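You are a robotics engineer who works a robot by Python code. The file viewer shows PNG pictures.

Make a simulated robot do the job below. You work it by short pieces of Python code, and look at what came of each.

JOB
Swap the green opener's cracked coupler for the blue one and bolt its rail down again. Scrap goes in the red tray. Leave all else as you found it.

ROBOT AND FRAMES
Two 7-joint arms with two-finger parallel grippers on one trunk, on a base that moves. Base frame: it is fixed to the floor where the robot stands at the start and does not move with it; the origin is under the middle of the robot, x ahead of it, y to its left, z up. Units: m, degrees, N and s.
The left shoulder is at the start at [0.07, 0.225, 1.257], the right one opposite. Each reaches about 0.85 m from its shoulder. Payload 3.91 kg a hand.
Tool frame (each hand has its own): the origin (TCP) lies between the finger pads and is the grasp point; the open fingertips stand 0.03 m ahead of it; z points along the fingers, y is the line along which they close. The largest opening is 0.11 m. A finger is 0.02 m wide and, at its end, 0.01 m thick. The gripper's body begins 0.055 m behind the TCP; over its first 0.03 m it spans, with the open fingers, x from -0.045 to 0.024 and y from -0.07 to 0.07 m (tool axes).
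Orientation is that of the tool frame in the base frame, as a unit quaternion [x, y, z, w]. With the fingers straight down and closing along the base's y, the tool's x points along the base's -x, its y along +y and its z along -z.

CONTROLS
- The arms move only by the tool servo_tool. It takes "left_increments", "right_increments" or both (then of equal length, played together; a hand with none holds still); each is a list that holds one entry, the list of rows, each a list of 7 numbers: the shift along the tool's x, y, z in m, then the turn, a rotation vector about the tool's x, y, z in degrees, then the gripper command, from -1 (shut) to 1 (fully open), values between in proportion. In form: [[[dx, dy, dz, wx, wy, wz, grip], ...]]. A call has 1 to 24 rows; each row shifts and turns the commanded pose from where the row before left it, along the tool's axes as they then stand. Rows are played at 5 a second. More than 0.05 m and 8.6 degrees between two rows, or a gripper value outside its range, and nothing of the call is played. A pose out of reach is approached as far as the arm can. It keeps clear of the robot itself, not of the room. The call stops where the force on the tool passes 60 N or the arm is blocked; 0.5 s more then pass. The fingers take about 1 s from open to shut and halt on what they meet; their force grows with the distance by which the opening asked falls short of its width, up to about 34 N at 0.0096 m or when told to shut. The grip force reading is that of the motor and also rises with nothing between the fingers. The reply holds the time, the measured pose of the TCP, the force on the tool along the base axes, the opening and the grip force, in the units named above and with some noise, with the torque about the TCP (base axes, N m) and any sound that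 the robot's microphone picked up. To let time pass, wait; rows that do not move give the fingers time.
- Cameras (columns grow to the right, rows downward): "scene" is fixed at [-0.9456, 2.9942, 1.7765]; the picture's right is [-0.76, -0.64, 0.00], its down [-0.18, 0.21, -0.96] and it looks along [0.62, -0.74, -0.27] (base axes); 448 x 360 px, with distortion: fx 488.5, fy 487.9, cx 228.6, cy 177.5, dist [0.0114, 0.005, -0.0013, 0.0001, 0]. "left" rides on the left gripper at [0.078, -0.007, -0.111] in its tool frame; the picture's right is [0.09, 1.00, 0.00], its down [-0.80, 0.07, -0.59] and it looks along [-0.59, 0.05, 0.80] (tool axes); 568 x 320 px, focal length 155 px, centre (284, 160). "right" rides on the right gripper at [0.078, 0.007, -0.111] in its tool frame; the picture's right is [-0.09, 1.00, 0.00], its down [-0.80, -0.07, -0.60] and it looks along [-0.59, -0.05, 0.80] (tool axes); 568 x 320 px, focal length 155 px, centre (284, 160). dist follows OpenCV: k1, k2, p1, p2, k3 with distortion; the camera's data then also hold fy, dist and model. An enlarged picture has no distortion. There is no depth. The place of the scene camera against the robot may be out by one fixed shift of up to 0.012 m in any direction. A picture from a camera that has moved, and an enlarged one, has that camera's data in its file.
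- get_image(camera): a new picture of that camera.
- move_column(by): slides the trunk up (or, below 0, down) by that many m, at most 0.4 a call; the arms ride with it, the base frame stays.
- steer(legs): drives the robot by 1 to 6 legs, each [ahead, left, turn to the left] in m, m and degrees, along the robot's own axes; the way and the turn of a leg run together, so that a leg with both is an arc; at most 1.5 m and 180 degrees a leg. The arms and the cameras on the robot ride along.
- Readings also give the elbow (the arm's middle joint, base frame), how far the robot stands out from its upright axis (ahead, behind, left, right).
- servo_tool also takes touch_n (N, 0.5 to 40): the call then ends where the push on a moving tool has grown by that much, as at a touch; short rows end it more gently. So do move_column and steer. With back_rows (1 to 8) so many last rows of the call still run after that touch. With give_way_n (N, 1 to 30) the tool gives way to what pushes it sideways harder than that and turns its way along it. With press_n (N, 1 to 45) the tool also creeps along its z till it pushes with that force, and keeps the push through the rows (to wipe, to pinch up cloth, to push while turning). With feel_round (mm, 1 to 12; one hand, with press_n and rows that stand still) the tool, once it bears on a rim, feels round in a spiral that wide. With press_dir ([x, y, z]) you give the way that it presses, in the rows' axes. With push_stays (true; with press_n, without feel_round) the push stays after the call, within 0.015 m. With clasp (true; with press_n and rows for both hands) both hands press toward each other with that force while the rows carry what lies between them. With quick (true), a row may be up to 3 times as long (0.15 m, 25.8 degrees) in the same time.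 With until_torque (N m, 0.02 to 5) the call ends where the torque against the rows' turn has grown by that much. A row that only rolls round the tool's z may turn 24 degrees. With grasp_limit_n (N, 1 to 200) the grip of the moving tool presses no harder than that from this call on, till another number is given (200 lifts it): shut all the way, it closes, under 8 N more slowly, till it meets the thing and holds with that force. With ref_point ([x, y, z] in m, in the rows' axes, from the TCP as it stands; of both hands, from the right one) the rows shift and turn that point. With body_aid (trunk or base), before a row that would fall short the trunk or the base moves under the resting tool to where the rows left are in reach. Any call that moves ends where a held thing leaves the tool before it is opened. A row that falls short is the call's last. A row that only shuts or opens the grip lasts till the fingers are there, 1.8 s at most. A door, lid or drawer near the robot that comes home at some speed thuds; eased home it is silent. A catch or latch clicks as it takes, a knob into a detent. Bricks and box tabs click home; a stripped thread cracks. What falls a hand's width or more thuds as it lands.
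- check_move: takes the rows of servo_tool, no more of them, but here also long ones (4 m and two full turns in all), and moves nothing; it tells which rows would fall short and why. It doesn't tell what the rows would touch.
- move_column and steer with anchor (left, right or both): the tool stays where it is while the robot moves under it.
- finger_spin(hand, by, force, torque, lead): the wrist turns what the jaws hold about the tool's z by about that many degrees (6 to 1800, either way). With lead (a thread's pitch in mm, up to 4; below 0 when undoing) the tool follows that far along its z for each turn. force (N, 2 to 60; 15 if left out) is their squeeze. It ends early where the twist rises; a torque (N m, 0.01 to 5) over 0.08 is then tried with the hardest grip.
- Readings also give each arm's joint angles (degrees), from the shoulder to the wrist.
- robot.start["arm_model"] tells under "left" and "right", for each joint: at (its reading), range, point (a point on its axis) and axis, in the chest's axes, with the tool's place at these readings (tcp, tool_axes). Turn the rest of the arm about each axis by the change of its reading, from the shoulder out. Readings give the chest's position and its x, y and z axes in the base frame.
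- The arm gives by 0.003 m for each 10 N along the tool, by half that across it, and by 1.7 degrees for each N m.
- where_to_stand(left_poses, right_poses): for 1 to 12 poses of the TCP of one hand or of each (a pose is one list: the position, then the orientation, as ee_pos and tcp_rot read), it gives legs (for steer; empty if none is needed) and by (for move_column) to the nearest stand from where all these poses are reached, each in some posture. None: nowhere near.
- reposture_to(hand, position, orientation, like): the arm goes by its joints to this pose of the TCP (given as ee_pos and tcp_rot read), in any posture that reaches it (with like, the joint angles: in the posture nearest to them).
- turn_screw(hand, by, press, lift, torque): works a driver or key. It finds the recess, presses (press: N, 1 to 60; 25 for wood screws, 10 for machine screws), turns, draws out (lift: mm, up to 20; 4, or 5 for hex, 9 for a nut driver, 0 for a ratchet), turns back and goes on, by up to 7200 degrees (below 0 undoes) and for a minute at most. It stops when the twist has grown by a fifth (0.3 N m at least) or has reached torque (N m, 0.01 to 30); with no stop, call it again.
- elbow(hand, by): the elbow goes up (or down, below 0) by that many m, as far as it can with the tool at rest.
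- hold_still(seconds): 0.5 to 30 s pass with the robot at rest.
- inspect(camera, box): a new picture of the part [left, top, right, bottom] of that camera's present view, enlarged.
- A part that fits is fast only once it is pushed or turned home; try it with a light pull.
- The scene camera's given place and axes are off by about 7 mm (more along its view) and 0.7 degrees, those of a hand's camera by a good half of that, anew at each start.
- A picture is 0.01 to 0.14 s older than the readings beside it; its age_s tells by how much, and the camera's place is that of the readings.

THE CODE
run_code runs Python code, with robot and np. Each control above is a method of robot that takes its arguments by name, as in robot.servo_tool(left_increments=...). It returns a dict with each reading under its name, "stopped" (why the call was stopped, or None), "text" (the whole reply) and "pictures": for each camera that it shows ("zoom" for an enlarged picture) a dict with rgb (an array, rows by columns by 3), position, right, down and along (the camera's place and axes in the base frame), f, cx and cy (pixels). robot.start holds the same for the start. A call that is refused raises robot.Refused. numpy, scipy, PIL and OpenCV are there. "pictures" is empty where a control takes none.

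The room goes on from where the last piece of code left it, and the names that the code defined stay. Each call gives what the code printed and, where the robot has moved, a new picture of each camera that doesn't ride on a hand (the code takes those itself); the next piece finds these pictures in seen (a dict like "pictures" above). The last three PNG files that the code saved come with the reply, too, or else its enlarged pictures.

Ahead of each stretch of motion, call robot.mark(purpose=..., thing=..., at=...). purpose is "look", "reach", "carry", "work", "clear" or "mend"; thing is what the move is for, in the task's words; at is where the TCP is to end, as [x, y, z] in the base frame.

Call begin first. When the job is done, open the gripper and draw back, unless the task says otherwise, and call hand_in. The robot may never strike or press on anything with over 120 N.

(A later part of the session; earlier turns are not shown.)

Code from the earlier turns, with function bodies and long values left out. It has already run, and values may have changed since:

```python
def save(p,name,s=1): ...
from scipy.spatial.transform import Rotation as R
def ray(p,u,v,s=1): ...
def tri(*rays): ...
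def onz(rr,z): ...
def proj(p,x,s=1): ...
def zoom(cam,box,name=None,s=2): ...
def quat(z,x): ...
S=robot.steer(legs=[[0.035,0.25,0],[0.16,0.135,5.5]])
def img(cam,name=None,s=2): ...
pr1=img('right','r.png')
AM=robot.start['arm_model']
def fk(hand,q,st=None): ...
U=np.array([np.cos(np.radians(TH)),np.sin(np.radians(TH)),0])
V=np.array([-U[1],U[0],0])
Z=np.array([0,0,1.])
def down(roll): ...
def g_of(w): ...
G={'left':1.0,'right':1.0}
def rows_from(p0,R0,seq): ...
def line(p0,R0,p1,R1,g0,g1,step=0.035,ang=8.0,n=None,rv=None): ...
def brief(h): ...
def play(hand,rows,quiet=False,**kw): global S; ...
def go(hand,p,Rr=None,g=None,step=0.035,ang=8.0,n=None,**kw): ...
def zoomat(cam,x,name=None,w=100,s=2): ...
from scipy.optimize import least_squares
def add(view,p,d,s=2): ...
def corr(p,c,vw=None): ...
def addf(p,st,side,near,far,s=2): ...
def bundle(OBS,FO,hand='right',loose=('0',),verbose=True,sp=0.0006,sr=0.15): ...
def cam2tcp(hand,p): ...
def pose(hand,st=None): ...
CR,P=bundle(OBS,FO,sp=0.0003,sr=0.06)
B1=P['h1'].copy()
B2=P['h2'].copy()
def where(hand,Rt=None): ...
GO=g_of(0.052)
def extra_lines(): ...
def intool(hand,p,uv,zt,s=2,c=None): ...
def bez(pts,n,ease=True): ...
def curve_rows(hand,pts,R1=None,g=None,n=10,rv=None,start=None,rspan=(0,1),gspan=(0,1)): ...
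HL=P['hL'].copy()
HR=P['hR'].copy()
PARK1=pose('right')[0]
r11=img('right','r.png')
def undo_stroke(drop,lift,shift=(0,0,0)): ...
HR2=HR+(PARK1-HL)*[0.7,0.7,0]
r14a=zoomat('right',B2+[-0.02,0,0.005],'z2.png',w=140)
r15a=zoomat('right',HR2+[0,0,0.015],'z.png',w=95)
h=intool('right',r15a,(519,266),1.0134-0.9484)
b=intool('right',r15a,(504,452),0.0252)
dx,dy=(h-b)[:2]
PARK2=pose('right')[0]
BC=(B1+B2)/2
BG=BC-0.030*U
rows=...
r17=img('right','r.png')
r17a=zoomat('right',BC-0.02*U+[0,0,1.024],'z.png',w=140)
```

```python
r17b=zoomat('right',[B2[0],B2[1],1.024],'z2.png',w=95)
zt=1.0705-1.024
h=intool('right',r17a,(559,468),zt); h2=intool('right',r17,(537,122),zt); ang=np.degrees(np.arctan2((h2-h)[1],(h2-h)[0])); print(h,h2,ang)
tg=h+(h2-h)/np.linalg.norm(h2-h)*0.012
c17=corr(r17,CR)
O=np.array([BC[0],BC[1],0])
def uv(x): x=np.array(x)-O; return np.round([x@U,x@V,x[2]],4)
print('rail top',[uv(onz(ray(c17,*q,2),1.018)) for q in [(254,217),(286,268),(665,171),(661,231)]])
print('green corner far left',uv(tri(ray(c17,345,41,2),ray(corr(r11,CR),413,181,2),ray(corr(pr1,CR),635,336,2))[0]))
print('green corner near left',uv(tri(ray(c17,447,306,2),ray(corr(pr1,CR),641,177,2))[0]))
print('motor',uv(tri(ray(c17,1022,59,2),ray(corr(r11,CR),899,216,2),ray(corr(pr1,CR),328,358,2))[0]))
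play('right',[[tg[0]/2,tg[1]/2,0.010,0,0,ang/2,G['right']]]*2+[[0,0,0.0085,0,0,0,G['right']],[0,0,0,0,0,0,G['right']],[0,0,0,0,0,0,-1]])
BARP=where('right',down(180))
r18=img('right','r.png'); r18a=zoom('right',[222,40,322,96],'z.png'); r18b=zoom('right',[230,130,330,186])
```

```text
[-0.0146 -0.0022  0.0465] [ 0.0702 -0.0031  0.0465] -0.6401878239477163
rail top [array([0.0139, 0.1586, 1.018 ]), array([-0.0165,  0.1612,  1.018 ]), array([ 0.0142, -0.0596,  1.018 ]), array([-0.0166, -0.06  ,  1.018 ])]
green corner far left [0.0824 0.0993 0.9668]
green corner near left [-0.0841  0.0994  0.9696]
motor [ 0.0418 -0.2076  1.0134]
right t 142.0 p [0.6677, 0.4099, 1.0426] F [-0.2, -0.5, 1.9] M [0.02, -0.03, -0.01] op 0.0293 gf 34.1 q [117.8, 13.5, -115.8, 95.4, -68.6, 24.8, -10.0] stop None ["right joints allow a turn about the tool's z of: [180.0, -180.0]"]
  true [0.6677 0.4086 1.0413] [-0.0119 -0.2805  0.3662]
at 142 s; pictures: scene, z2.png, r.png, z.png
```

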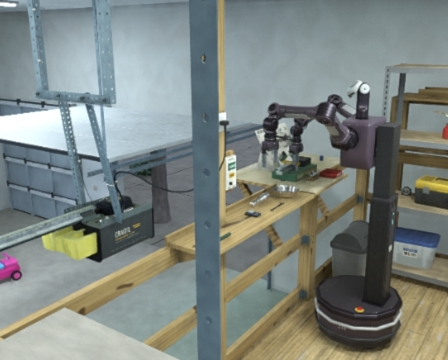

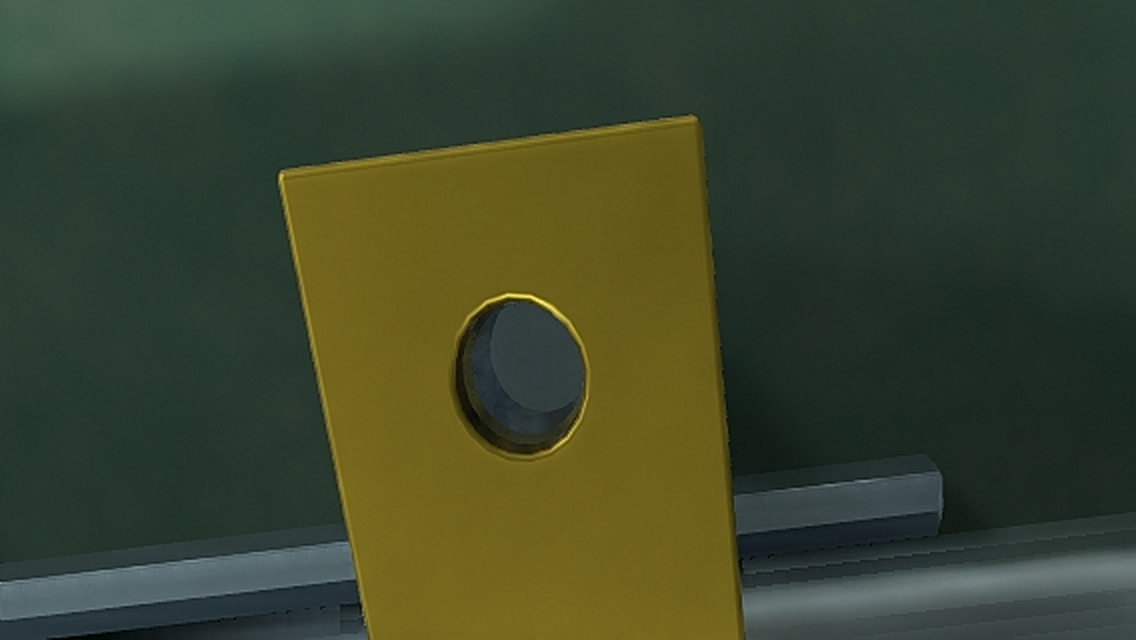

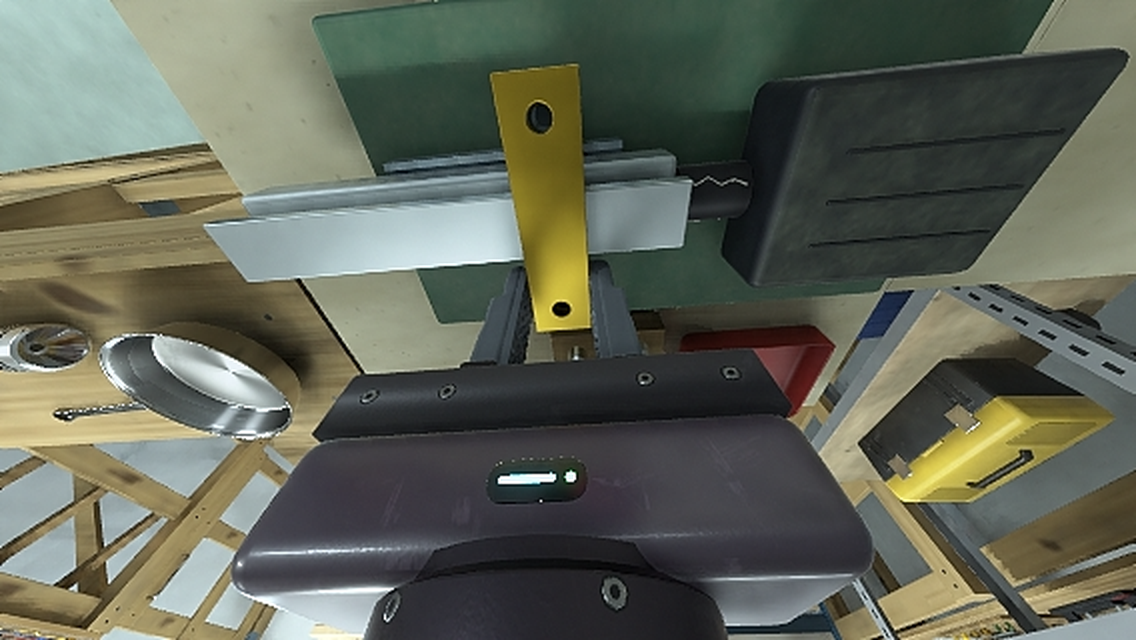

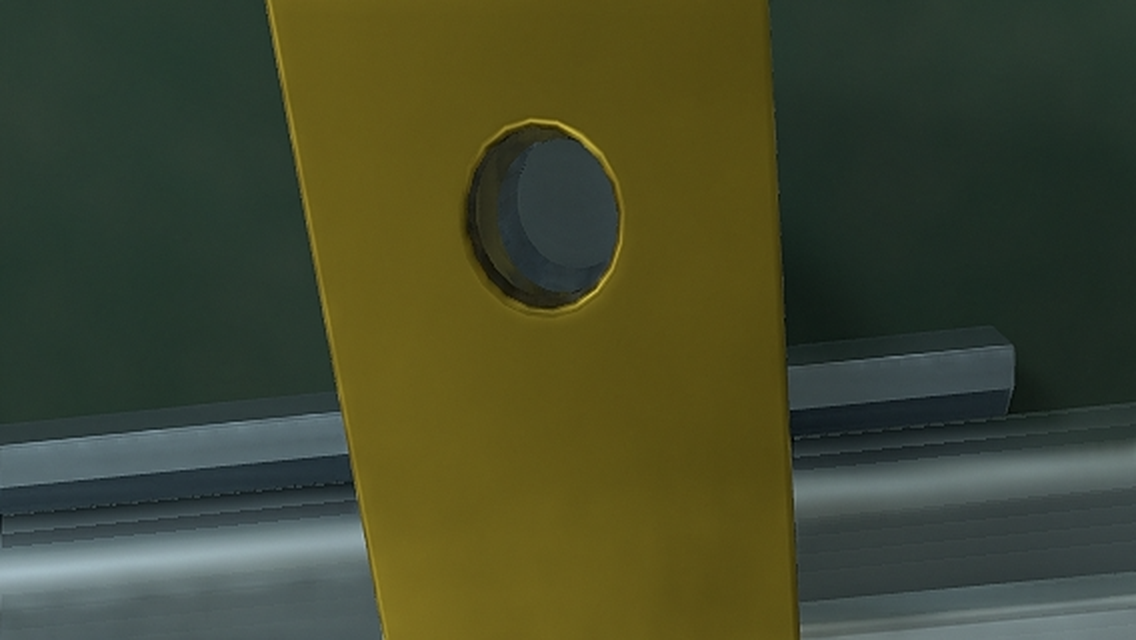

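```python
def W(u,v,z): return O+u*U+v*V+z*Z
BD=W(-0.20,0.085,0.965)
robot.mark(purpose='carry',thing='yellow clamp bar',at=[BD[0],BD[1],0.955])
play('right',[[0,0,-0.003,0,0,0,-1]]*3+[[0,0,-0.005,0,0,0,-1]]*2,touch_n=12)
r19=img('right','r.png')
assert not S['stopped']
p,_=pose('right')
rows=curve_rows('right',[p+[0,0,0.035],[BD[0],BD[1],1.10],[BD[0],BD[1],1.06],BD],down(180),n=12)
print(robot.check_move(right_increments=[rows])['text'])
play('right',rows)
where('right',down(180))
r20=img('right','r2.png'); s20=zoom('scene',[268,140,348,204],'z.png',2.5)
```

```text
right t 143.5 p [0.6674, 0.4087, 1.0597] F [0.3, -0.5, -2.3] M [-0.04, 0.06, -0.01] op 0.0293 gf 34.0 q [119.6, 13.9, -114.8, 95.4, -70.1, 26.6, -10.6] stop None ["right joints allow a turn about the tool's z of: [180.0, -180.0]"]
every row is in reach
right t 146.4 p [0.4936, 0.4776, 0.9657] F [0.1, 0.0, -1.4] M [0.01, 0.05, -0.02] op 0.0293 gf 34.5 q [111.8, -0.9, -111.8, 114.4, -61.1, 10.6, 23.8] stop None ["right joints allow a turn about the tool's z of: [150.0, -180.0]"]
  true [0.494  0.4778 0.9657] [ 0.2092 -0.2993 -0.1036]
at 146 s; pictures: scene, r.png, r2.png, z.png
```

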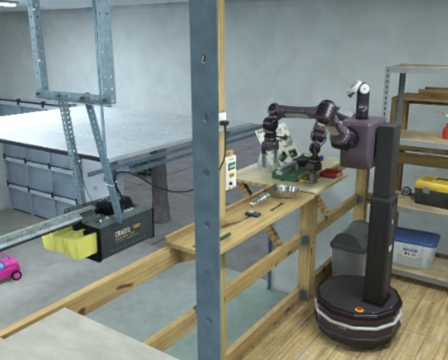

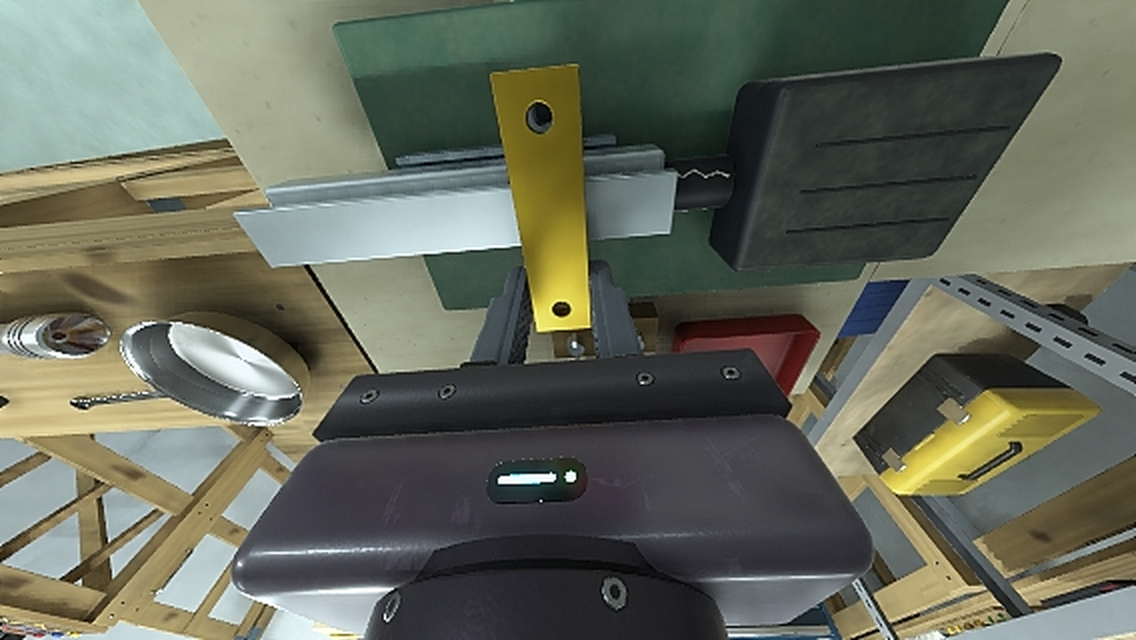

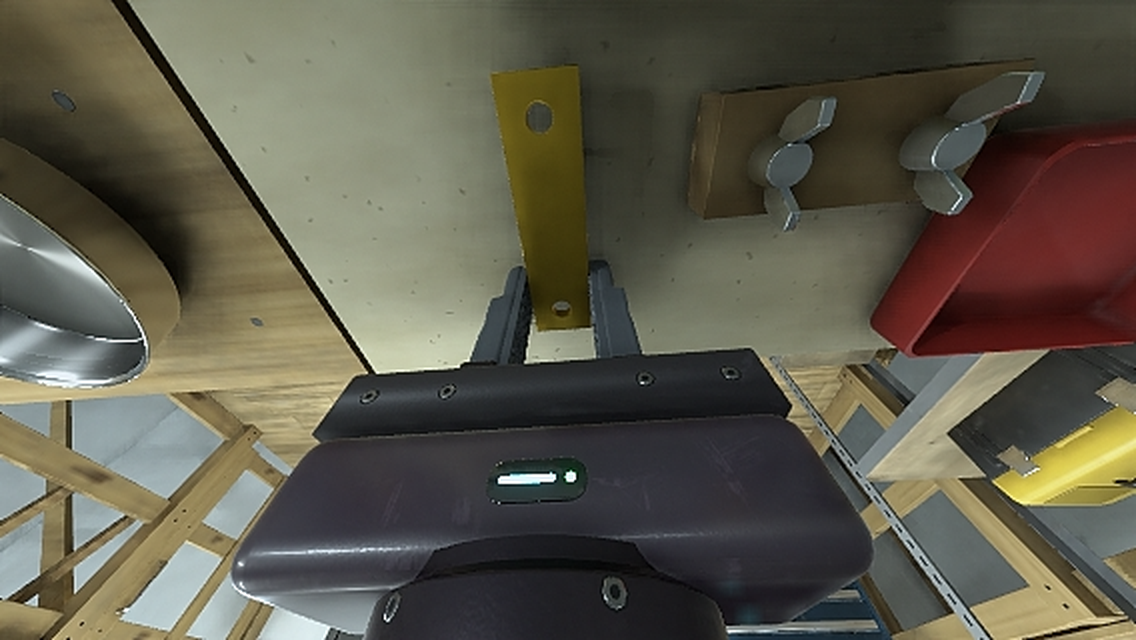

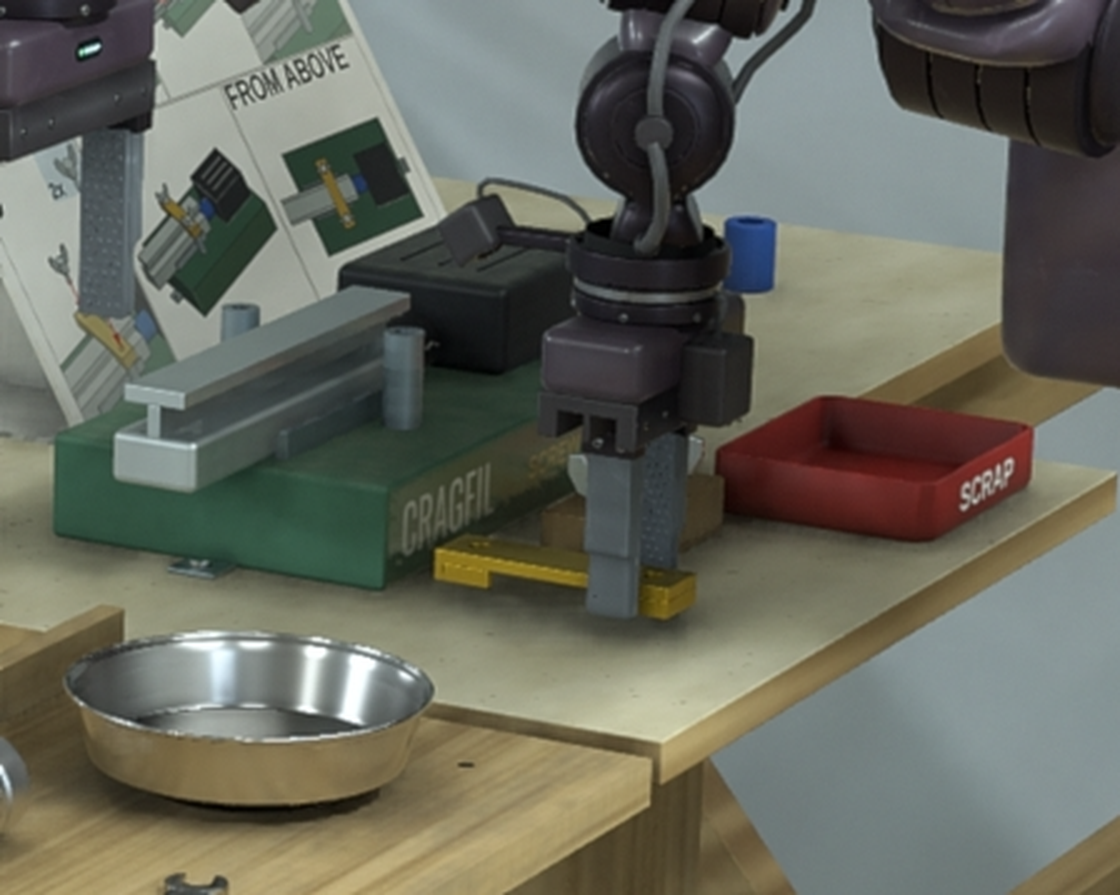

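```python
play('right',[[0,0,0.003,0,0,0,-1]]*2+[[0,0,0.0015,0,0,0,-1]]*8,touch_n=3)
BARD=where('right',down(180))
assert S['stopped']
robot.mark(purpose='clear',thing='yellow clamp bar',at=list(W(-0.03,-0.15,1.10)))
play('right',[[0,0,0,0,0,0,g_of(0.046)]],quiet=True)
p,_=pose('right'); RW=W(-0.03,-0.155,1.10)
rr=curve_rows('right',[p+[0,0,0.10],p+[0,0,0.16],RW+[-0.05,0.05,0.01],RW],down(90),n=18,rspan=(0.2,1))
LG=W(-0.001,0.05,1.085)
pl,_=pose('left')
rl=curve_rows('left',[W(-0.02,0.35,1.167),W(0,0.08,1.16),LG],down(90),g_of(0.052),n=21)
rl=[[0,0,0,0,0,0,G['left']]]*3+rl; rr=rr+[[0,0,0,0,0,0,rr[-1][6]]]*6
print(robot.check_move(right_increments=[rr],left_increments=[rl])['text'])
```

```text
right t 148.5 p [0.4929, 0.4772, 0.955] F [-0.5, 0.6, -1.8] M [-0.05, 0.02, 0.02] op 0.0293 gf 34.1 q [110.5, -1.6, -113.0, 113.7, -60.6, 9.2, 23.6] stop stopped in row 8 (right hand): the force on the tool changed by as much as was asked; the commanded pose now lies on the row's line, as far along as the tool got ["right joints allow a turn about the tool's z of: [150.0, -170.0]", "stopped in row 8 (right hand): the force on the tool changed by as much as was asked; the commanded pose now lies on the row's line, as far along as the tool got"]
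  true [0.4936 0.4794 0.9552] [ 0.1951 -0.2198 -0.1363]
left hand would fall short: row 17, 18, 19, 20, 21, 22, 23 (row 17: joint 2, 5 at its end (1 is at the shoulder); short by 0.018 m and 3.0 degrees; another posture of the arm reaches the last pose; with body_aid the robot looks for a place from which the rows are in reach)
at 150 s; pictures: scene
```

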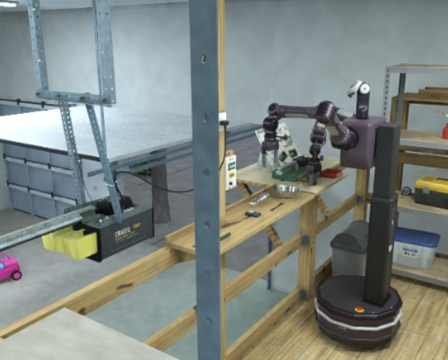

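```python
def ik(hand,p,Rr,q0,wreg=1e-4):
    rg=np.array(AM[hand]['range'])
    def f(q):
        pp,M,_=fk(hand,q); return np.r_[(pp-p)*10,(R.from_matrix(M)*Rr.inv()).as_rotvec()*3,(q-q0)*wreg]
    q0=np.clip(q0,rg[:,0]+0.5,rg[:,1]-0.5)
    s=least_squares(f,q0,bounds=(rg[:,0],rg[:,1]),max_nfev=60); return s.x,np.linalg.norm(s.fun[:6])
rg=np.array(AM['left']['range']); rng=np.random.default_rng(0)
sols=[]
for i in range(25):
    q0=np.array(S['left_joint angles']) if i==0 else rng.uniform(rg[:,0],rg[:,1])
    q,e=ik('left',W(0,0.05,1.035),down(90),q0)
    if i==0: print('near',q.round(),e)
    if e<2e-3: sols.append(q); print(q.round(),fk('left',q)[2][3],np.min(np.minimum(q-rg[:,0],rg[:,1]-q)).round())
print(robot.where_to_stand(left_poses=[[*W(0,0.05,1.035),*down(90).as_quat()],[*W(0,0.3,1.07),*down(90).as_quat()]])['text'])
```

```text
near [-66. 147.  69. 106. -66.  16.  75.] 0.9081197947709564
[ 103.   12. -101.   80.  -84.   14.   68.] [0.5242 0.6927 1.3218] 0.0
[ 134.   -6. -147.   92.  -27.   43.   99.] [0.4654 0.6049 1.4538] 0.0
legs: []
by: 0.0
at 150 s; pictures: scene
```

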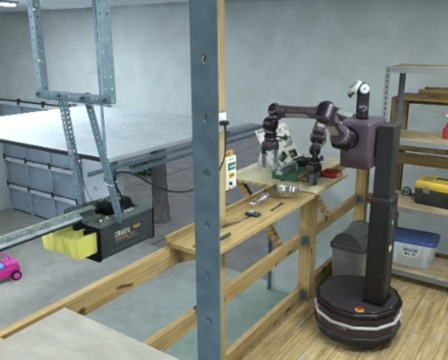

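```python
qa=np.array(S['left_joint angles'])
for tgt in [W(-0.001,0.05,1.10),W(-0.001,0.08,1.13)]:
    qb,e=ik('left',tgt,down(90),np.array([122,2,-122,86,-56,35,83.]));print(qb.round(),e)
    for t in np.linspace(0,1,9):
        pp,M,pts=fk('left',qa+(qb-qa)*t); print(t,uv(pp),M[:,2].round(2),pts[3].round(2))
```

```text
[ 129.    5. -125.   86.  -62.   40.   79.] 3.0119871934656273e-06
0.0 [-0.1479  0.5239  1.1702] [ 0.  0. -1.] [0.21 0.87 1.43]
0.125 [-0.1424  0.5116  1.1112] [ 0.13 -0.28 -0.95] [0.19 0.9  1.36]
0.25 [-0.1084  0.4506  1.0614] [ 0.18 -0.53 -0.83] [0.21 0.92 1.28]
0.375 [-0.0647  0.354   1.0401] [ 0.14 -0.7  -0.7 ] [0.27 0.92 1.23]
0.5 [-0.0342  0.243   1.0463] [ 0.01 -0.77 -0.63] [0.35 0.9  1.21]
0.625 [-0.0268  0.1416  1.0633] [-0.14 -0.73 -0.67] [0.42 0.86 1.24]
0.75 [-0.0327  0.07    1.0747] [-0.22 -0.58 -0.79] [0.48 0.81 1.29]
0.875 [-0.0295  0.0398  1.08  ] [-0.17 -0.32 -0.93] [0.5  0.74 1.37]
1.0 [-0.001  0.05   1.1  ] [-0. -0. -1.] [0.48 0.66 1.44]
[ 133.    9. -126.   89.  -64.   43.   76.] 4.549711195421255e-06
0.0 [-0.1479  0.5239  1.1702] [ 0.  0. -1.] [0.21 0.87 1.43]
0.125 [-0.1441  0.5116  1.115 ] [ 0.13 -0.28 -0.95] [0.19 0.9  1.36]
0.25 [-0.1113  0.4522  1.0691] [ 0.19 -0.52 -0.83] [0.21 0.92 1.29]
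0.375 [-0.0686  0.3591  1.0514] [ 0.14 -0.7  -0.7 ] [0.26 0.92 1.24]
0.5 [-0.0382  0.2531  1.0603] [ 0.02 -0.77 -0.64] [0.34 0.91 1.22]
0.625 [-0.0296  0.1571  1.0796] [-0.13 -0.73 -0.67] [0.41 0.87 1.25]
0.75 [-0.0332  0.0908  1.0938] [-0.21 -0.57 -0.79] [0.46 0.82 1.31]
0.875 [-0.0283  0.0652  1.1036] [-0.16 -0.32 -0.93] [0.48 0.75 1.38]
1.0 [-0.001  0.08   1.13 ] [-0. -0. -1.] [0.46 0.68 1.45]
at 150 s; pictures: none, as the robot has not moved
```

```python
play('right',rr[:18])
where('right',down(90))
r21=img('right','r.png'); r21a=zoomat('right',W(0,-0.065,0.985),'z.png',w=130)
tgt=W(-0.005,0.10,1.165)
qb,e=ik('left',tgt,down(90),np.array([128,10,-120,88,-66,42,76.]));print(qb.round(),e)
robot.mark(purpose='reach',thing='rail',at=list(W(0,0.05,1.035)))
S=robot.reposture_to(hand='left',position=list(map(float,tgt)),orientation=list(map(float,down(90).as_quat())),like=list(map(float,qb)))
brief('left'); where('left',down(90))
l22=img('left','l.png')
l22a=zoomat('left',W(0,0.07,1.018),w=220)
```

```text
right t 154.0 p [0.687, 0.2538, 1.1001] F [-0.1, 1.4, -0.3] M [0.01, 0.0, -0.01] op 0.0455 gf 0.1 q [136.6, 32.9, -132.6, 105.4, -66.4, 33.1, -115.4] stop None ["right joints allow a turn about the tool's z of: [290.0, -60.0]"]
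  true [0.6868 0.254  1.0984] [0.4115 0.3247 0.1638]
[ 136.   13. -124.   88.  -71.   45.   70.] 3.293576328664922e-06
Traceback (most recent call last):
  File "code32", line 8, in <module>
    S=robot.reposture_to(hand='left',position=list(map(float,tgt)),orientation=list(map(float,down(90).as_quat())),like=list(map(float,qb)))
Refused: it found no way there; nothing moved
at 154 s; pictures: scene, r.png, z.png
```

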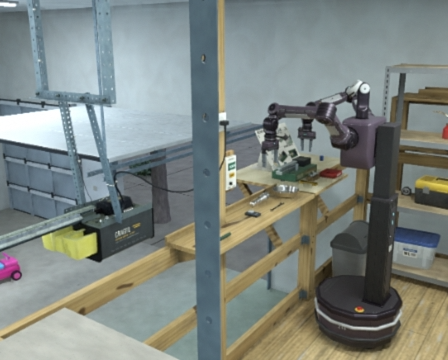

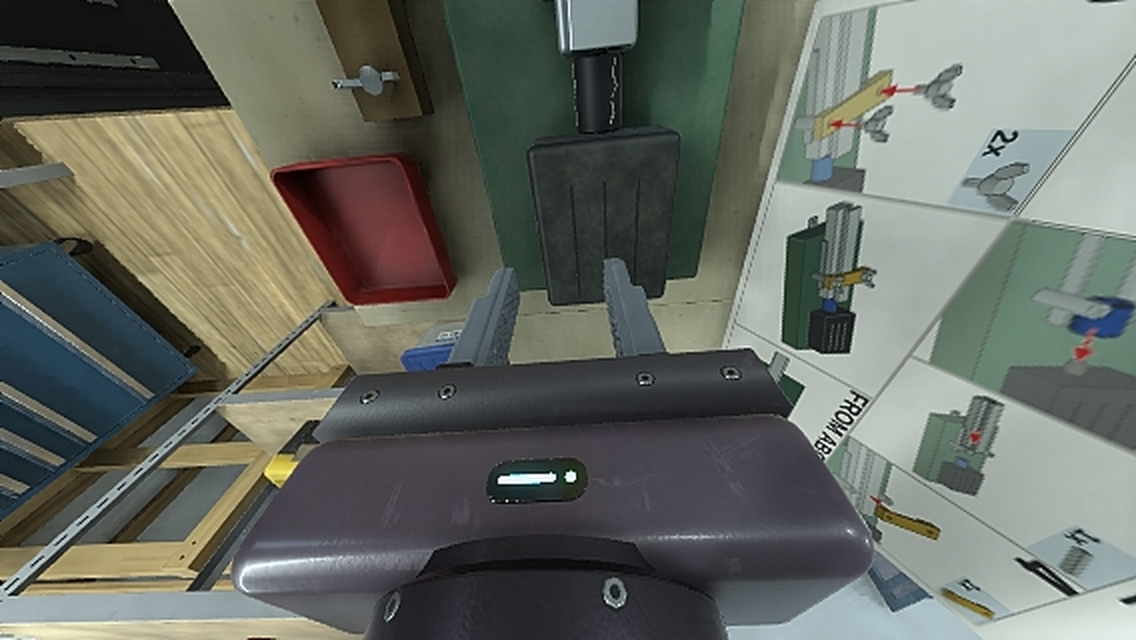

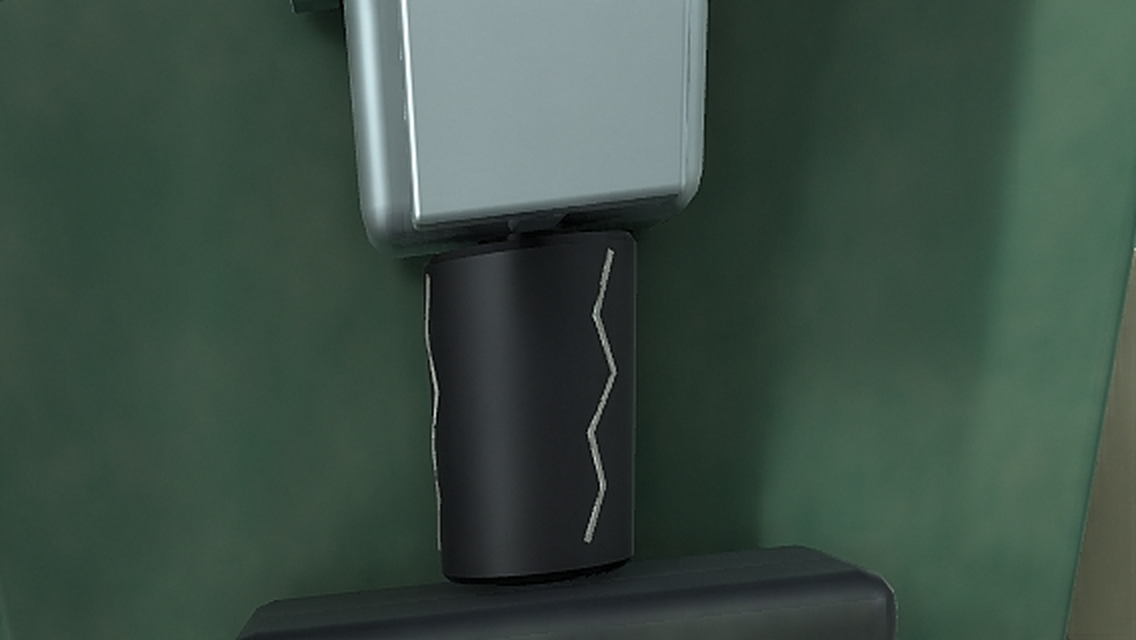

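```python
def tilt(a):  # fingers point a degrees toward the motor, closing across the rail
    return R.from_rotvec(-U*np.radians(a))*down(90)
print(tilt(30).as_matrix())
for a in [15,20,25,30,35]:
    gp=W(-0.001,0.05,1.015)-tilt(a).apply([0,0,0.018])
    rl=curve_rows('left',[W(-0.02,0.35,1.167),gp+0.06*V+[0,0,0.11],gp],tilt(a),g_of(0.052),n=22)
    print(a,robot.check_move(left_increments=[rl])['text'])
    q=np.array(S['left_joint angles']); p0,R0=pose('left')
    for r_ in rl:
        p0=p0+R0.apply(r_[:3]);R0=R0*R.from_rotvec(r_[3:6],degrees=True); q,e=ik('left',p0,R0,q)
    print(q.round(),e,fk('left',q)[2][3])
```

```text
[[-0.086   0.9951  0.0497]
 [ 0.8617  0.0993 -0.4975]
 [-0.5    -0.     -0.866 ]]
15 left hand would fall short: row 18, 19, 20, 21, 22 (row 18: joint 1, 2 at its end (1 is at the shoulder); short by 0.021 m and 3.0 degrees; another posture of the arm reaches the last pose; with body_aid the robot looks for a place from which the rows are in reach)
[-66. 147.  65. 103. -54.  20.  75.] 0.43537120390360895 [0.4659 0.7933 1.3564]
20 left hand would fall short: row 19, 20, 21, 22 (row 19: joint 1, 2 at its end (1 is at the shoulder); short by 0.013 m and 2.0 degrees; another posture of the arm reaches the last pose; with body_aid the robot looks for a place from which the rows are in reach)
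[-66. 147.  63. 102. -49.  22.  76.] 0.2957304171421488 [0.4659 0.7935 1.3558]
25 left hand would fall short: row 20, 21, 22 (row 20: joint 1, 2 at its end (1 is at the shoulder); short by 0.006 m and 1.0 degrees; another posture of the arm reaches the last pose; with body_aid the robot looks for a place from which the rows are in reach)
[-66. 147.  60. 101. -44.  24.  76.] 0.16610239259508403 [0.466  0.7939 1.355 ]
30 left hand would fall short: row 22 (row 22: joint 1, 2 at its end (1 is at the shoulder); short by 0.011 m and 3.0 degrees; another posture of the arm reaches the last pose; with body_aid the robot looks for a place from which the rows are in reach)
[-66. 147.  58. 100. -37.  27.  76.] 0.049439911631717584 [0.466  0.7943 1.3541]
35 every row is in reach
[-64. 147.  51. 100. -27.  29.  79.] 5.445000059145844e-06 [0.4621 0.795  1.3617]
at 154 s; pictures: scene
```

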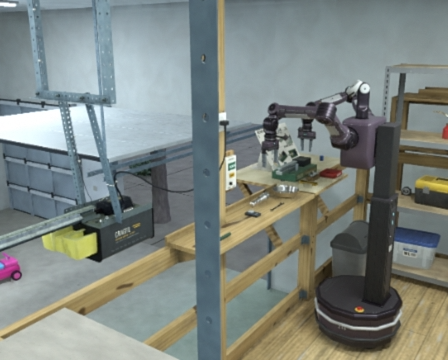

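```python
for a in [20,30]:
  for tgt in [W(-0.001,0.09,1.11),W(-0.001,0.12,1.15),W(-0.02,0.25,1.12),W(-0.02,0.25,1.2)]:
    for q0 in ([80,35,-80,100,-60,20,70],[110,35,-110,100,-30,40,70],[140,30,-140,100,0,50,70]):
        qb,e=ik('left',tgt,tilt(a),np.array(q0,float))
        path=[uv(fk('left',qa+(qb-qa)*t)[0]) for t in np.linspace(0,1,21)]
        m=min(path,key=lambda x:x[2]); print(a,uv(tgt),qb.round(),round(e,4),'min',m,'dip',round(min(tgt[2],1.167)-m[2],3))
```

```text
20 [-0.001  0.09   1.11 ] [100.  33. -85.  92. -82.  19.  63.] 0.0 min [-0.0599  0.3723  1.0481] dip 0.062
20 [-0.001  0.09   1.11 ] [ 126.   30. -120.   98.  -53.   36.   76.] 0.0 min [-0.0526  0.3442  1.0549] dip 0.055
20 [-0.001  0.09   1.11 ] [ 141.   19. -146.  101.  -20.   43.   92.] 0.0 min [-0.0557  0.3635  1.0549] dip 0.055
20 [-0.001  0.12   1.15 ] [108.  36. -89.  92. -84.  26.  60.] 0.0 min [-0.0622  0.3768  1.0694] dip 0.081
20 [-0.001  0.12   1.15 ] [ 131.   33. -122.   97.  -57.   41.   72.] 0.0 min [-0.0719  0.3862  1.0705] dip 0.079
20 [-0.001  0.12   1.15 ] [ 147.   22. -147.  101.  -24.   49.   89.] 0.0 min [-0.0599  0.3695  1.0678] dip 0.082
20 [-0.02  0.25  1.12] [111.  56. -98.  98. -84.  28.  46.] 0.0 min [-0.0899  0.4035  1.0665] dip 0.054
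20 [-0.02  0.25  1.12] [ 135.   51. -130.  102.  -65.   39.   53.] 0.0 min [-0.085   0.3764  1.0588] dip 0.061
20 [-0.02  0.25  1.12] [ 146.   44. -147.  105.  -49.   44.   60.] 0.0 min [-0.0817  0.3637  1.0539] dip 0.066
20 [-0.02  0.25  1.2 ] [ 132.   50. -113.   94.  -84.   42.   46.] 0.0 min [-0.1002  0.4218  1.0913] dip 0.076
20 [-0.02  0.25  1.2 ] [ 144.   46. -131.   97.  -71.   49.   51.] 0.0 min [-0.1024  0.4187  1.0856] dip 0.081
20 [-0.02  0.25  1.2 ] [ 154.   40. -147.  100.  -54.   55.   59.] 0.0 min [-0.0868  0.3851  1.0805] dip 0.087
30 [-0.001  0.09   1.11 ] [ 95.  40. -81.  95. -75.  21.  62.] 0.0 min [-0.0469  0.3521  1.054 ] dip 0.056
30 [-0.001  0.09   1.11 ] [ 121.   38. -118.  100.  -47.   35.   75.] 0.0 min [-0.0542  0.363   1.0576] dip 0.052
30 [-0.001  0.09   1.11 ] [ 139.   27. -145.  103.  -15.   41.   91.] 0.0 min [-0.0407  0.3395  1.0551] dip 0.055
30 [-0.001  0.12   1.15 ] [ 99.  43. -80.  94. -81.  26.  59.] 0.0 min [-0.0646  0.3915  1.0758] dip 0.074
30 [-0.001  0.12   1.15 ] [ 127.   41. -118.  100.  -51.   41.   72.] 0.0 min [-0.0743  0.4026  1.0752] dip 0.075
30 [-0.001  0.12   1.15 ] [ 145.   30. -147.  103.  -18.   47.   89.] 0.0 min [-0.0613  0.3855  1.0691] dip 0.081
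30 [-0.02  0.25  1.12] [ 99.  61. -83.  97. -84.  30.  42.] 0.0 min [-0.0821  0.4025  1.0763] dip 0.044
30 [-0.02  0.25  1.12] [ 131.   58. -126.  102.  -61.   42.   51.] 0.0 min [-0.0887  0.3967  1.0649] dip 0.055
30 [-0.02  0.25  1.12] [ 145.   51. -147.  104.  -44.   47.   59.] 0.0 min [-0.0841  0.3827  1.0581] dip 0.062
30 [-0.02  0.25  1.2 ] [ 123.   57. -102.   94.  -84.   42.   44.] 0.0 min [-0.1055  0.4416  1.1021] dip 0.065
30 [-0.02  0.25  1.2 ] [ 140.   54. -127.   97.  -68.   51.   50.] 0.0 min [-0.1066  0.4355  1.0937] dip 0.073
30 [-0.02  0.25  1.2 ] [ 154.   47. -147.  101.  -48.   57.   60.] 0.0 min [-0.0887  0.4012  1.0858] dip 0.081
at 154 s; pictures: none, as the robot has not moved
```

```python
tgt=W(-0.01,0.21,1.10)
qb,e=ik('left',tgt,tilt(30),np.array([100,55,-92,98,-75,28,50.]));print(qb.round(),e)
HP=np.array([[0,0.065,0.03],[0,-0.065,0.03],[0.10,0,-0.10],[0.024,0.07,-0.055],[0.024,-0.07,-0.055],[-0.045,0.07,-0.055],[-0.045,-0.07,-0.055]])
for t in np.linspace(0,1,7):
    pp,M,pts=fk('left',qa+(qb-qa)*t); w=pp+HP@M.T; print(uv(pp),uv(w[np.argmin(w[:,2])]))
robot.mark(purpose='reach',thing='rail',at=list(W(0,0.06,1.03)))
S=robot.reposture_to(hand='left',position=list(map(float,tgt)),orientation=list(map(float,tilt(30).as_quat())),like=list(map(float,qb)))
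brief('left'); where('left',tilt(30)); SL22=S
l22=img('left','l.png')
l22a=zoomat('left',W(0,0.06,1.018),'z.png',w=200)
```

```text
[101.  56. -91.  98. -75.  29.  49.] 5.822205014573346e-07
[-0.148   0.5222  1.1705] [-0.1483  0.4572  1.1405]
[-0.1517  0.5229  1.128 ] [-0.1425  0.5801  1.086 ]
[-0.1294  0.4866  1.0867] [-0.1062  0.533   1.0373]
[-0.0914  0.4225  1.0635] [-0.0524  0.4551  1.0131]
[-0.0535  0.3443  1.0629] [-0.0005  0.3611  1.0178]
[-0.0263  0.2684  1.0783] [0.0357 0.2687 1.0426]
[-0.01  0.21  1.1 ] [-0.075  0.195  1.074]
left t 158.4 p [0.6685, 0.6209, 1.0991] F [-0.7, 0.6, -0.5] M [0.0, 0.0, 0.02] op 0.11 gf 0.1 q [99.0, 57.1, -87.1, 99.6, -77.0, 27.7, 49.0] stop None []
  true [0.6704 0.6195 1.0997] [-0.0966  0.0878 -0.044 ]
at 158 s; pictures: scene, l.png, z.png
```

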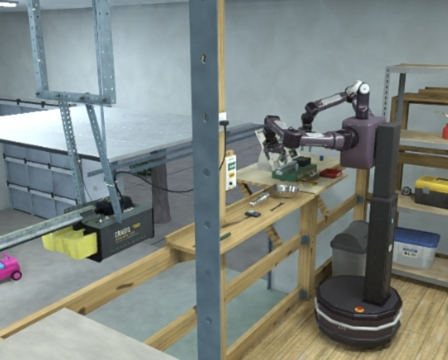

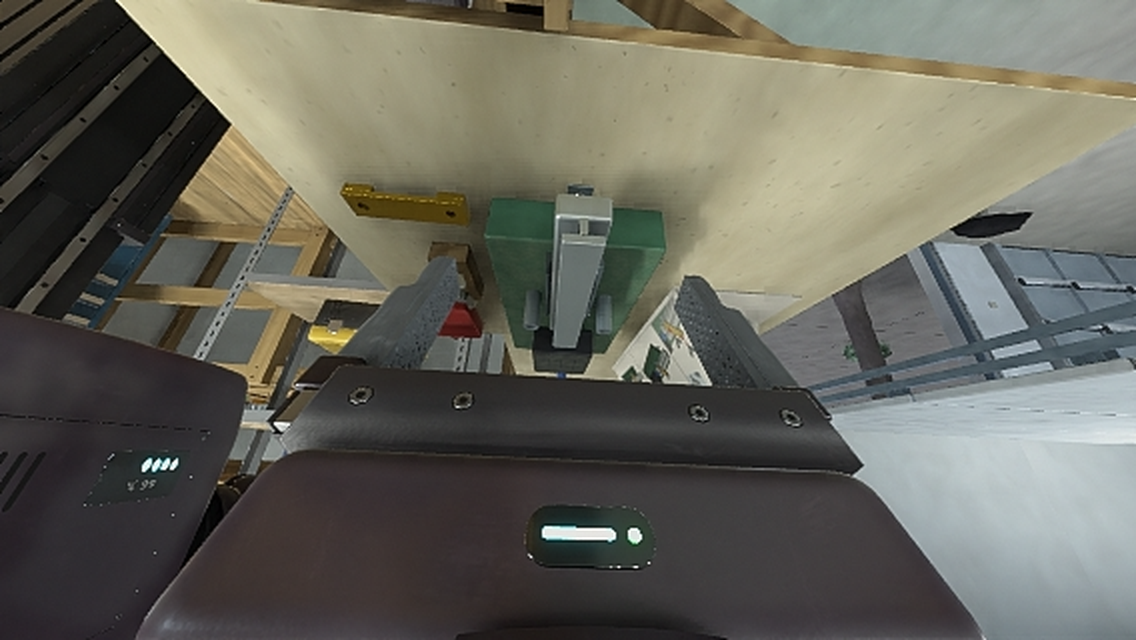

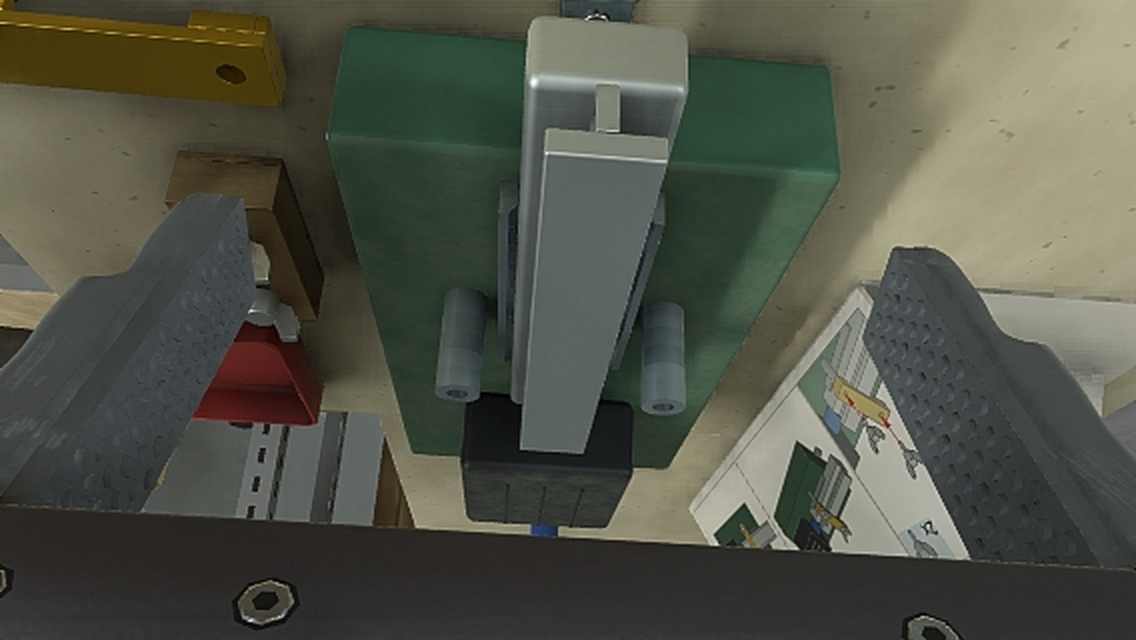

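```python
LO=[(l22a,[(W(-0.015,0.16,1.018),(545,154)),(W(0.015,0.16,1.018),(667,162)),(W(-0.015,-0.06,1.018),(521,449)),(W(0.015,-0.06,1.018),(584,453)),(W(-0.042,0,1.018),(457,393)),(W(0.042,0,1.018),(663,407)),(W(-0.0835,0.0993,0.968),(329,136)),(W(0.0835,0.0993,0.968),(839,175))],
     0.11,[(-1,1,(243,197)),(-1,-1,(254,290)),(1,1,(894,249)),(1,-1,(863,338))])]
def fitleft():
    def f(x):
        c=x[:6]; r=list(c[:3]/0.003)+list(c[3:]/np.radians(0.35))
        for i,(p,ob,op,fo) in enumerate(LO):
            vw=x[6+6*i:12+6*i]; r+=list(vw[:3]/0.002)+list(vw[3:]/np.radians(0.3))
            for X,q in ob: r+=list((proj(corr(p,c,vw),X,2)-q)/3)
            pp,RR=cam2tcp('left',p)
            for side,sx,q in fo: r+=list((proj(corr(p,c),pp+RR.apply([sx*0.00925,side*(op/2+0.00025),0.0304]),2)-q)/2)
        return np.array(r)
    s=least_squares(f,np.zeros(6+6*len(LO)),x_scale=0.001)
    print('rms',np.sqrt(np.mean(s.fun**2)))
    for w in s.x.reshape(-1,6): print(w[:3]*1e3,np.degrees(w[3:]))
    return s.x[:6]
CL=fitleft()
GP=W(0,0.05,1.015)-tilt(30).apply([0,0,0.016])
pre=GP-tilt(30).apply([0,0,0.03])
play('left',curve_rows('left',[pre-tilt(30).apply([0,0,0.045]),pre],tilt(30),g_of(0.048),n=8))
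where('left',tilt(30))
l23a=zoom('left',[204,85,364,175],'z.png'); l23=img('left','l.png'); SL23=S
```

```text
rms 0.8400335520310871
[-0.768  -2.6713  6.2354] [ 0.1209 -0.1478 -0.0356]
[-0.8031  3.9176 -0.864 ] [ 0.2174 -0.1044 -0.1833]
left t 160.5 p [0.6919, 0.4855, 1.0539] F [-0.4, 0.1, 0.3] M [0.01, -0.04, 0.01] op 0.0475 gf 0.0 q [96.3, 39.0, -93.0, 97.8, -63.3, 19.3, 64.9] stop None ["left joints allow a turn about the tool's z of: [260.0, -110.0]"]
  true [0.6924 0.4867 1.0548] [0.1422 0.318  0.2241]
at 160 s; pictures: scene, z.png, l.png
```

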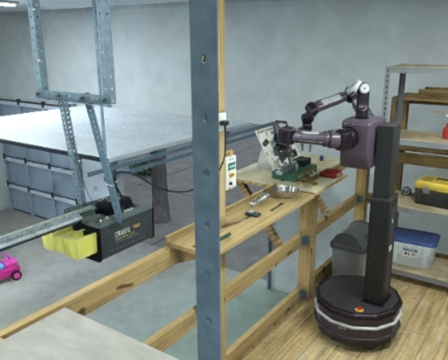

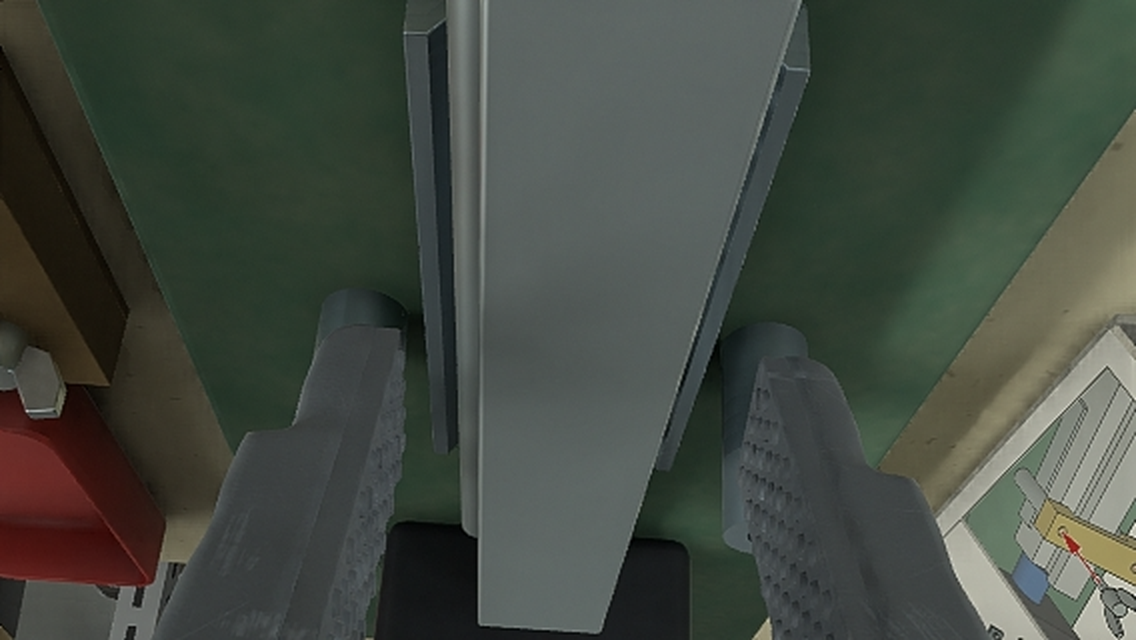

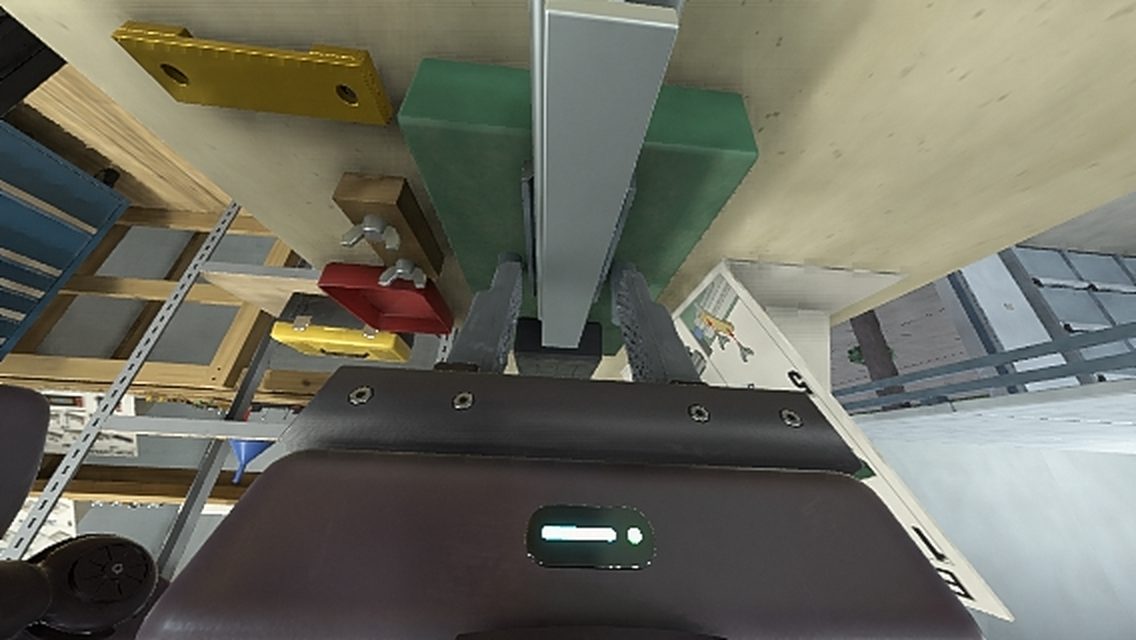

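```python
LO.append((l23a,[(W(-0.015,-0.06,1.018),(479,625)),(W(0.015,-0.06,1.018),(601,633))]+[(X,tuple(proj(l23a,sum(ray(l23,*q,2)),2))) for X,q in [(W(-0.015,0.16,1.018),(547,11)),(W(0.015,0.16,1.018),(679,25)),(W(-0.0835,0.0993,0.968),(398,117)),(W(0.0835,0.0993,0.968),(759,152))]],0.0475,[(-1,1,(400,330)),(1,1,(762,358)),(1,-1,(740,470))]))
CL=fitleft()
c=corr(l23a,CL); pp,RR=cam2tcp('left',l23a)
print('tcp',uv(pp))
print([uv(onz(ray(c,*q,2),1.018)) for q in [(479,625),(601,633),(482,300),(706,300),(485,2),(804,2)]])
print([uv(onz(ray(corr(l23,CL),*q,2),1.018)) for q in [(547,11),(679,25)]])
print('guides',[uv(onz(ray(c,*q,2),0.980)) for q in [(404,33),(428,34),(784,67),(809,70),(434,452),(449,453),(657,469),(670,470)]])
```

```text
rms 1.1186329999574645
[-1.1462 -2.3056  6.8351] [ 0.2812 -0.0813  0.1565]
[-0.8687  4.3747 -0.7055] [ 0.1182 -0.0517 -0.1574]
[-0.9738  1.767  -1.0265] [ 0.4375 -0.3382 -0.2088]
tcp [-0.0002  0.0747  1.0548]
[array([-0.0142, -0.0682,  1.018 ]), array([ 0.0162, -0.0678,  1.018 ]), array([-0.0144,  0.0673,  1.018 ]), array([0.0156, 0.0716, 1.018 ]), array([-0.0145,  0.1154,  1.018 ]), array([0.0157, 0.119 , 1.018 ])]
[array([-0.0143,  0.1569,  1.018 ]), array([0.0152, 0.1574, 1.018 ])]
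guides [array([-0.0286,  0.0763,  0.98  ]), array([-0.0252,  0.0765,  0.98  ]), array([0.0261, 0.0769, 0.98  ]), array([0.0298, 0.0768, 0.98  ]), array([-0.0285, -0.0504,  0.98  ]), array([-0.0248, -0.0504,  0.98  ]), array([ 0.0271, -0.0502,  0.98  ]), array([ 0.0303, -0.0501,  0.98  ])]
at 160 s; pictures: none, as the robot has not moved
```

```python
g=G['left']
play('left',[[0,0.0005,0.011,0,0,0,g],[0,0.0004,0.011,0,0,0,g],[0,0,0.007,0,0,0,g],[0,0,0,0,0,0,g],[0,0,0,0,0,0,-1]])
RAILP=where('left',tilt(30)); print(uv(RAILP[0]))
l24a=zoom('left',[204,85,364,175]); l24=img('left','l.png'); r24a=zoomat('right',W(0,-0.065,0.985),w=130)
assert abs(S['left_opening']-0.029)<0.003
robot.mark(purpose='work',thing='rail',at=list(RAILP[0]+0.03*V))
d=RAILP[1].inv().apply(V*0.003+Z*0.00007)
play('left',[[*d,0,0,0,-1]]*10,touch_n=35)
where('left',tilt(30))
r25a=zoomat('right',W(0,-0.065,0.985),'z.png',w=130); l25=img('left','l2.png')
```

```text
left t 162.8 p [0.6945, 0.471, 1.0304] F [1.5, 0.2, -0.7] M [-0.06, -0.03, 0.01] op 0.0297 gf 34.0 q [93.6, 36.7, -93.8, 96.7, -61.2, 16.3, 64.9] stop None ["left joints allow a turn about the tool's z of: [260.0, -110.0]"]
  true [0.6952 0.4714 1.0305] [0.2953 0.0516 0.2336]
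[0.0011 0.0592 1.0305]
left t 165.2 p [0.6913, 0.5028, 1.0306] F [-0.8, -1.2, 2.3] M [0.06, -0.05, -0.02] op 0.0297 gf 33.9 q [93.8, 41.2, -93.9, 97.8, -62.2, 17.8, 61.7] stop None ["left joints allow a turn about the tool's z of: [250.0, -120.0]"]
  true [0.6927 0.5015 1.0311] [0.3936 0.0885 0.2483]
at 165 s; pictures: scene, l.png, z.png, l2.png
```

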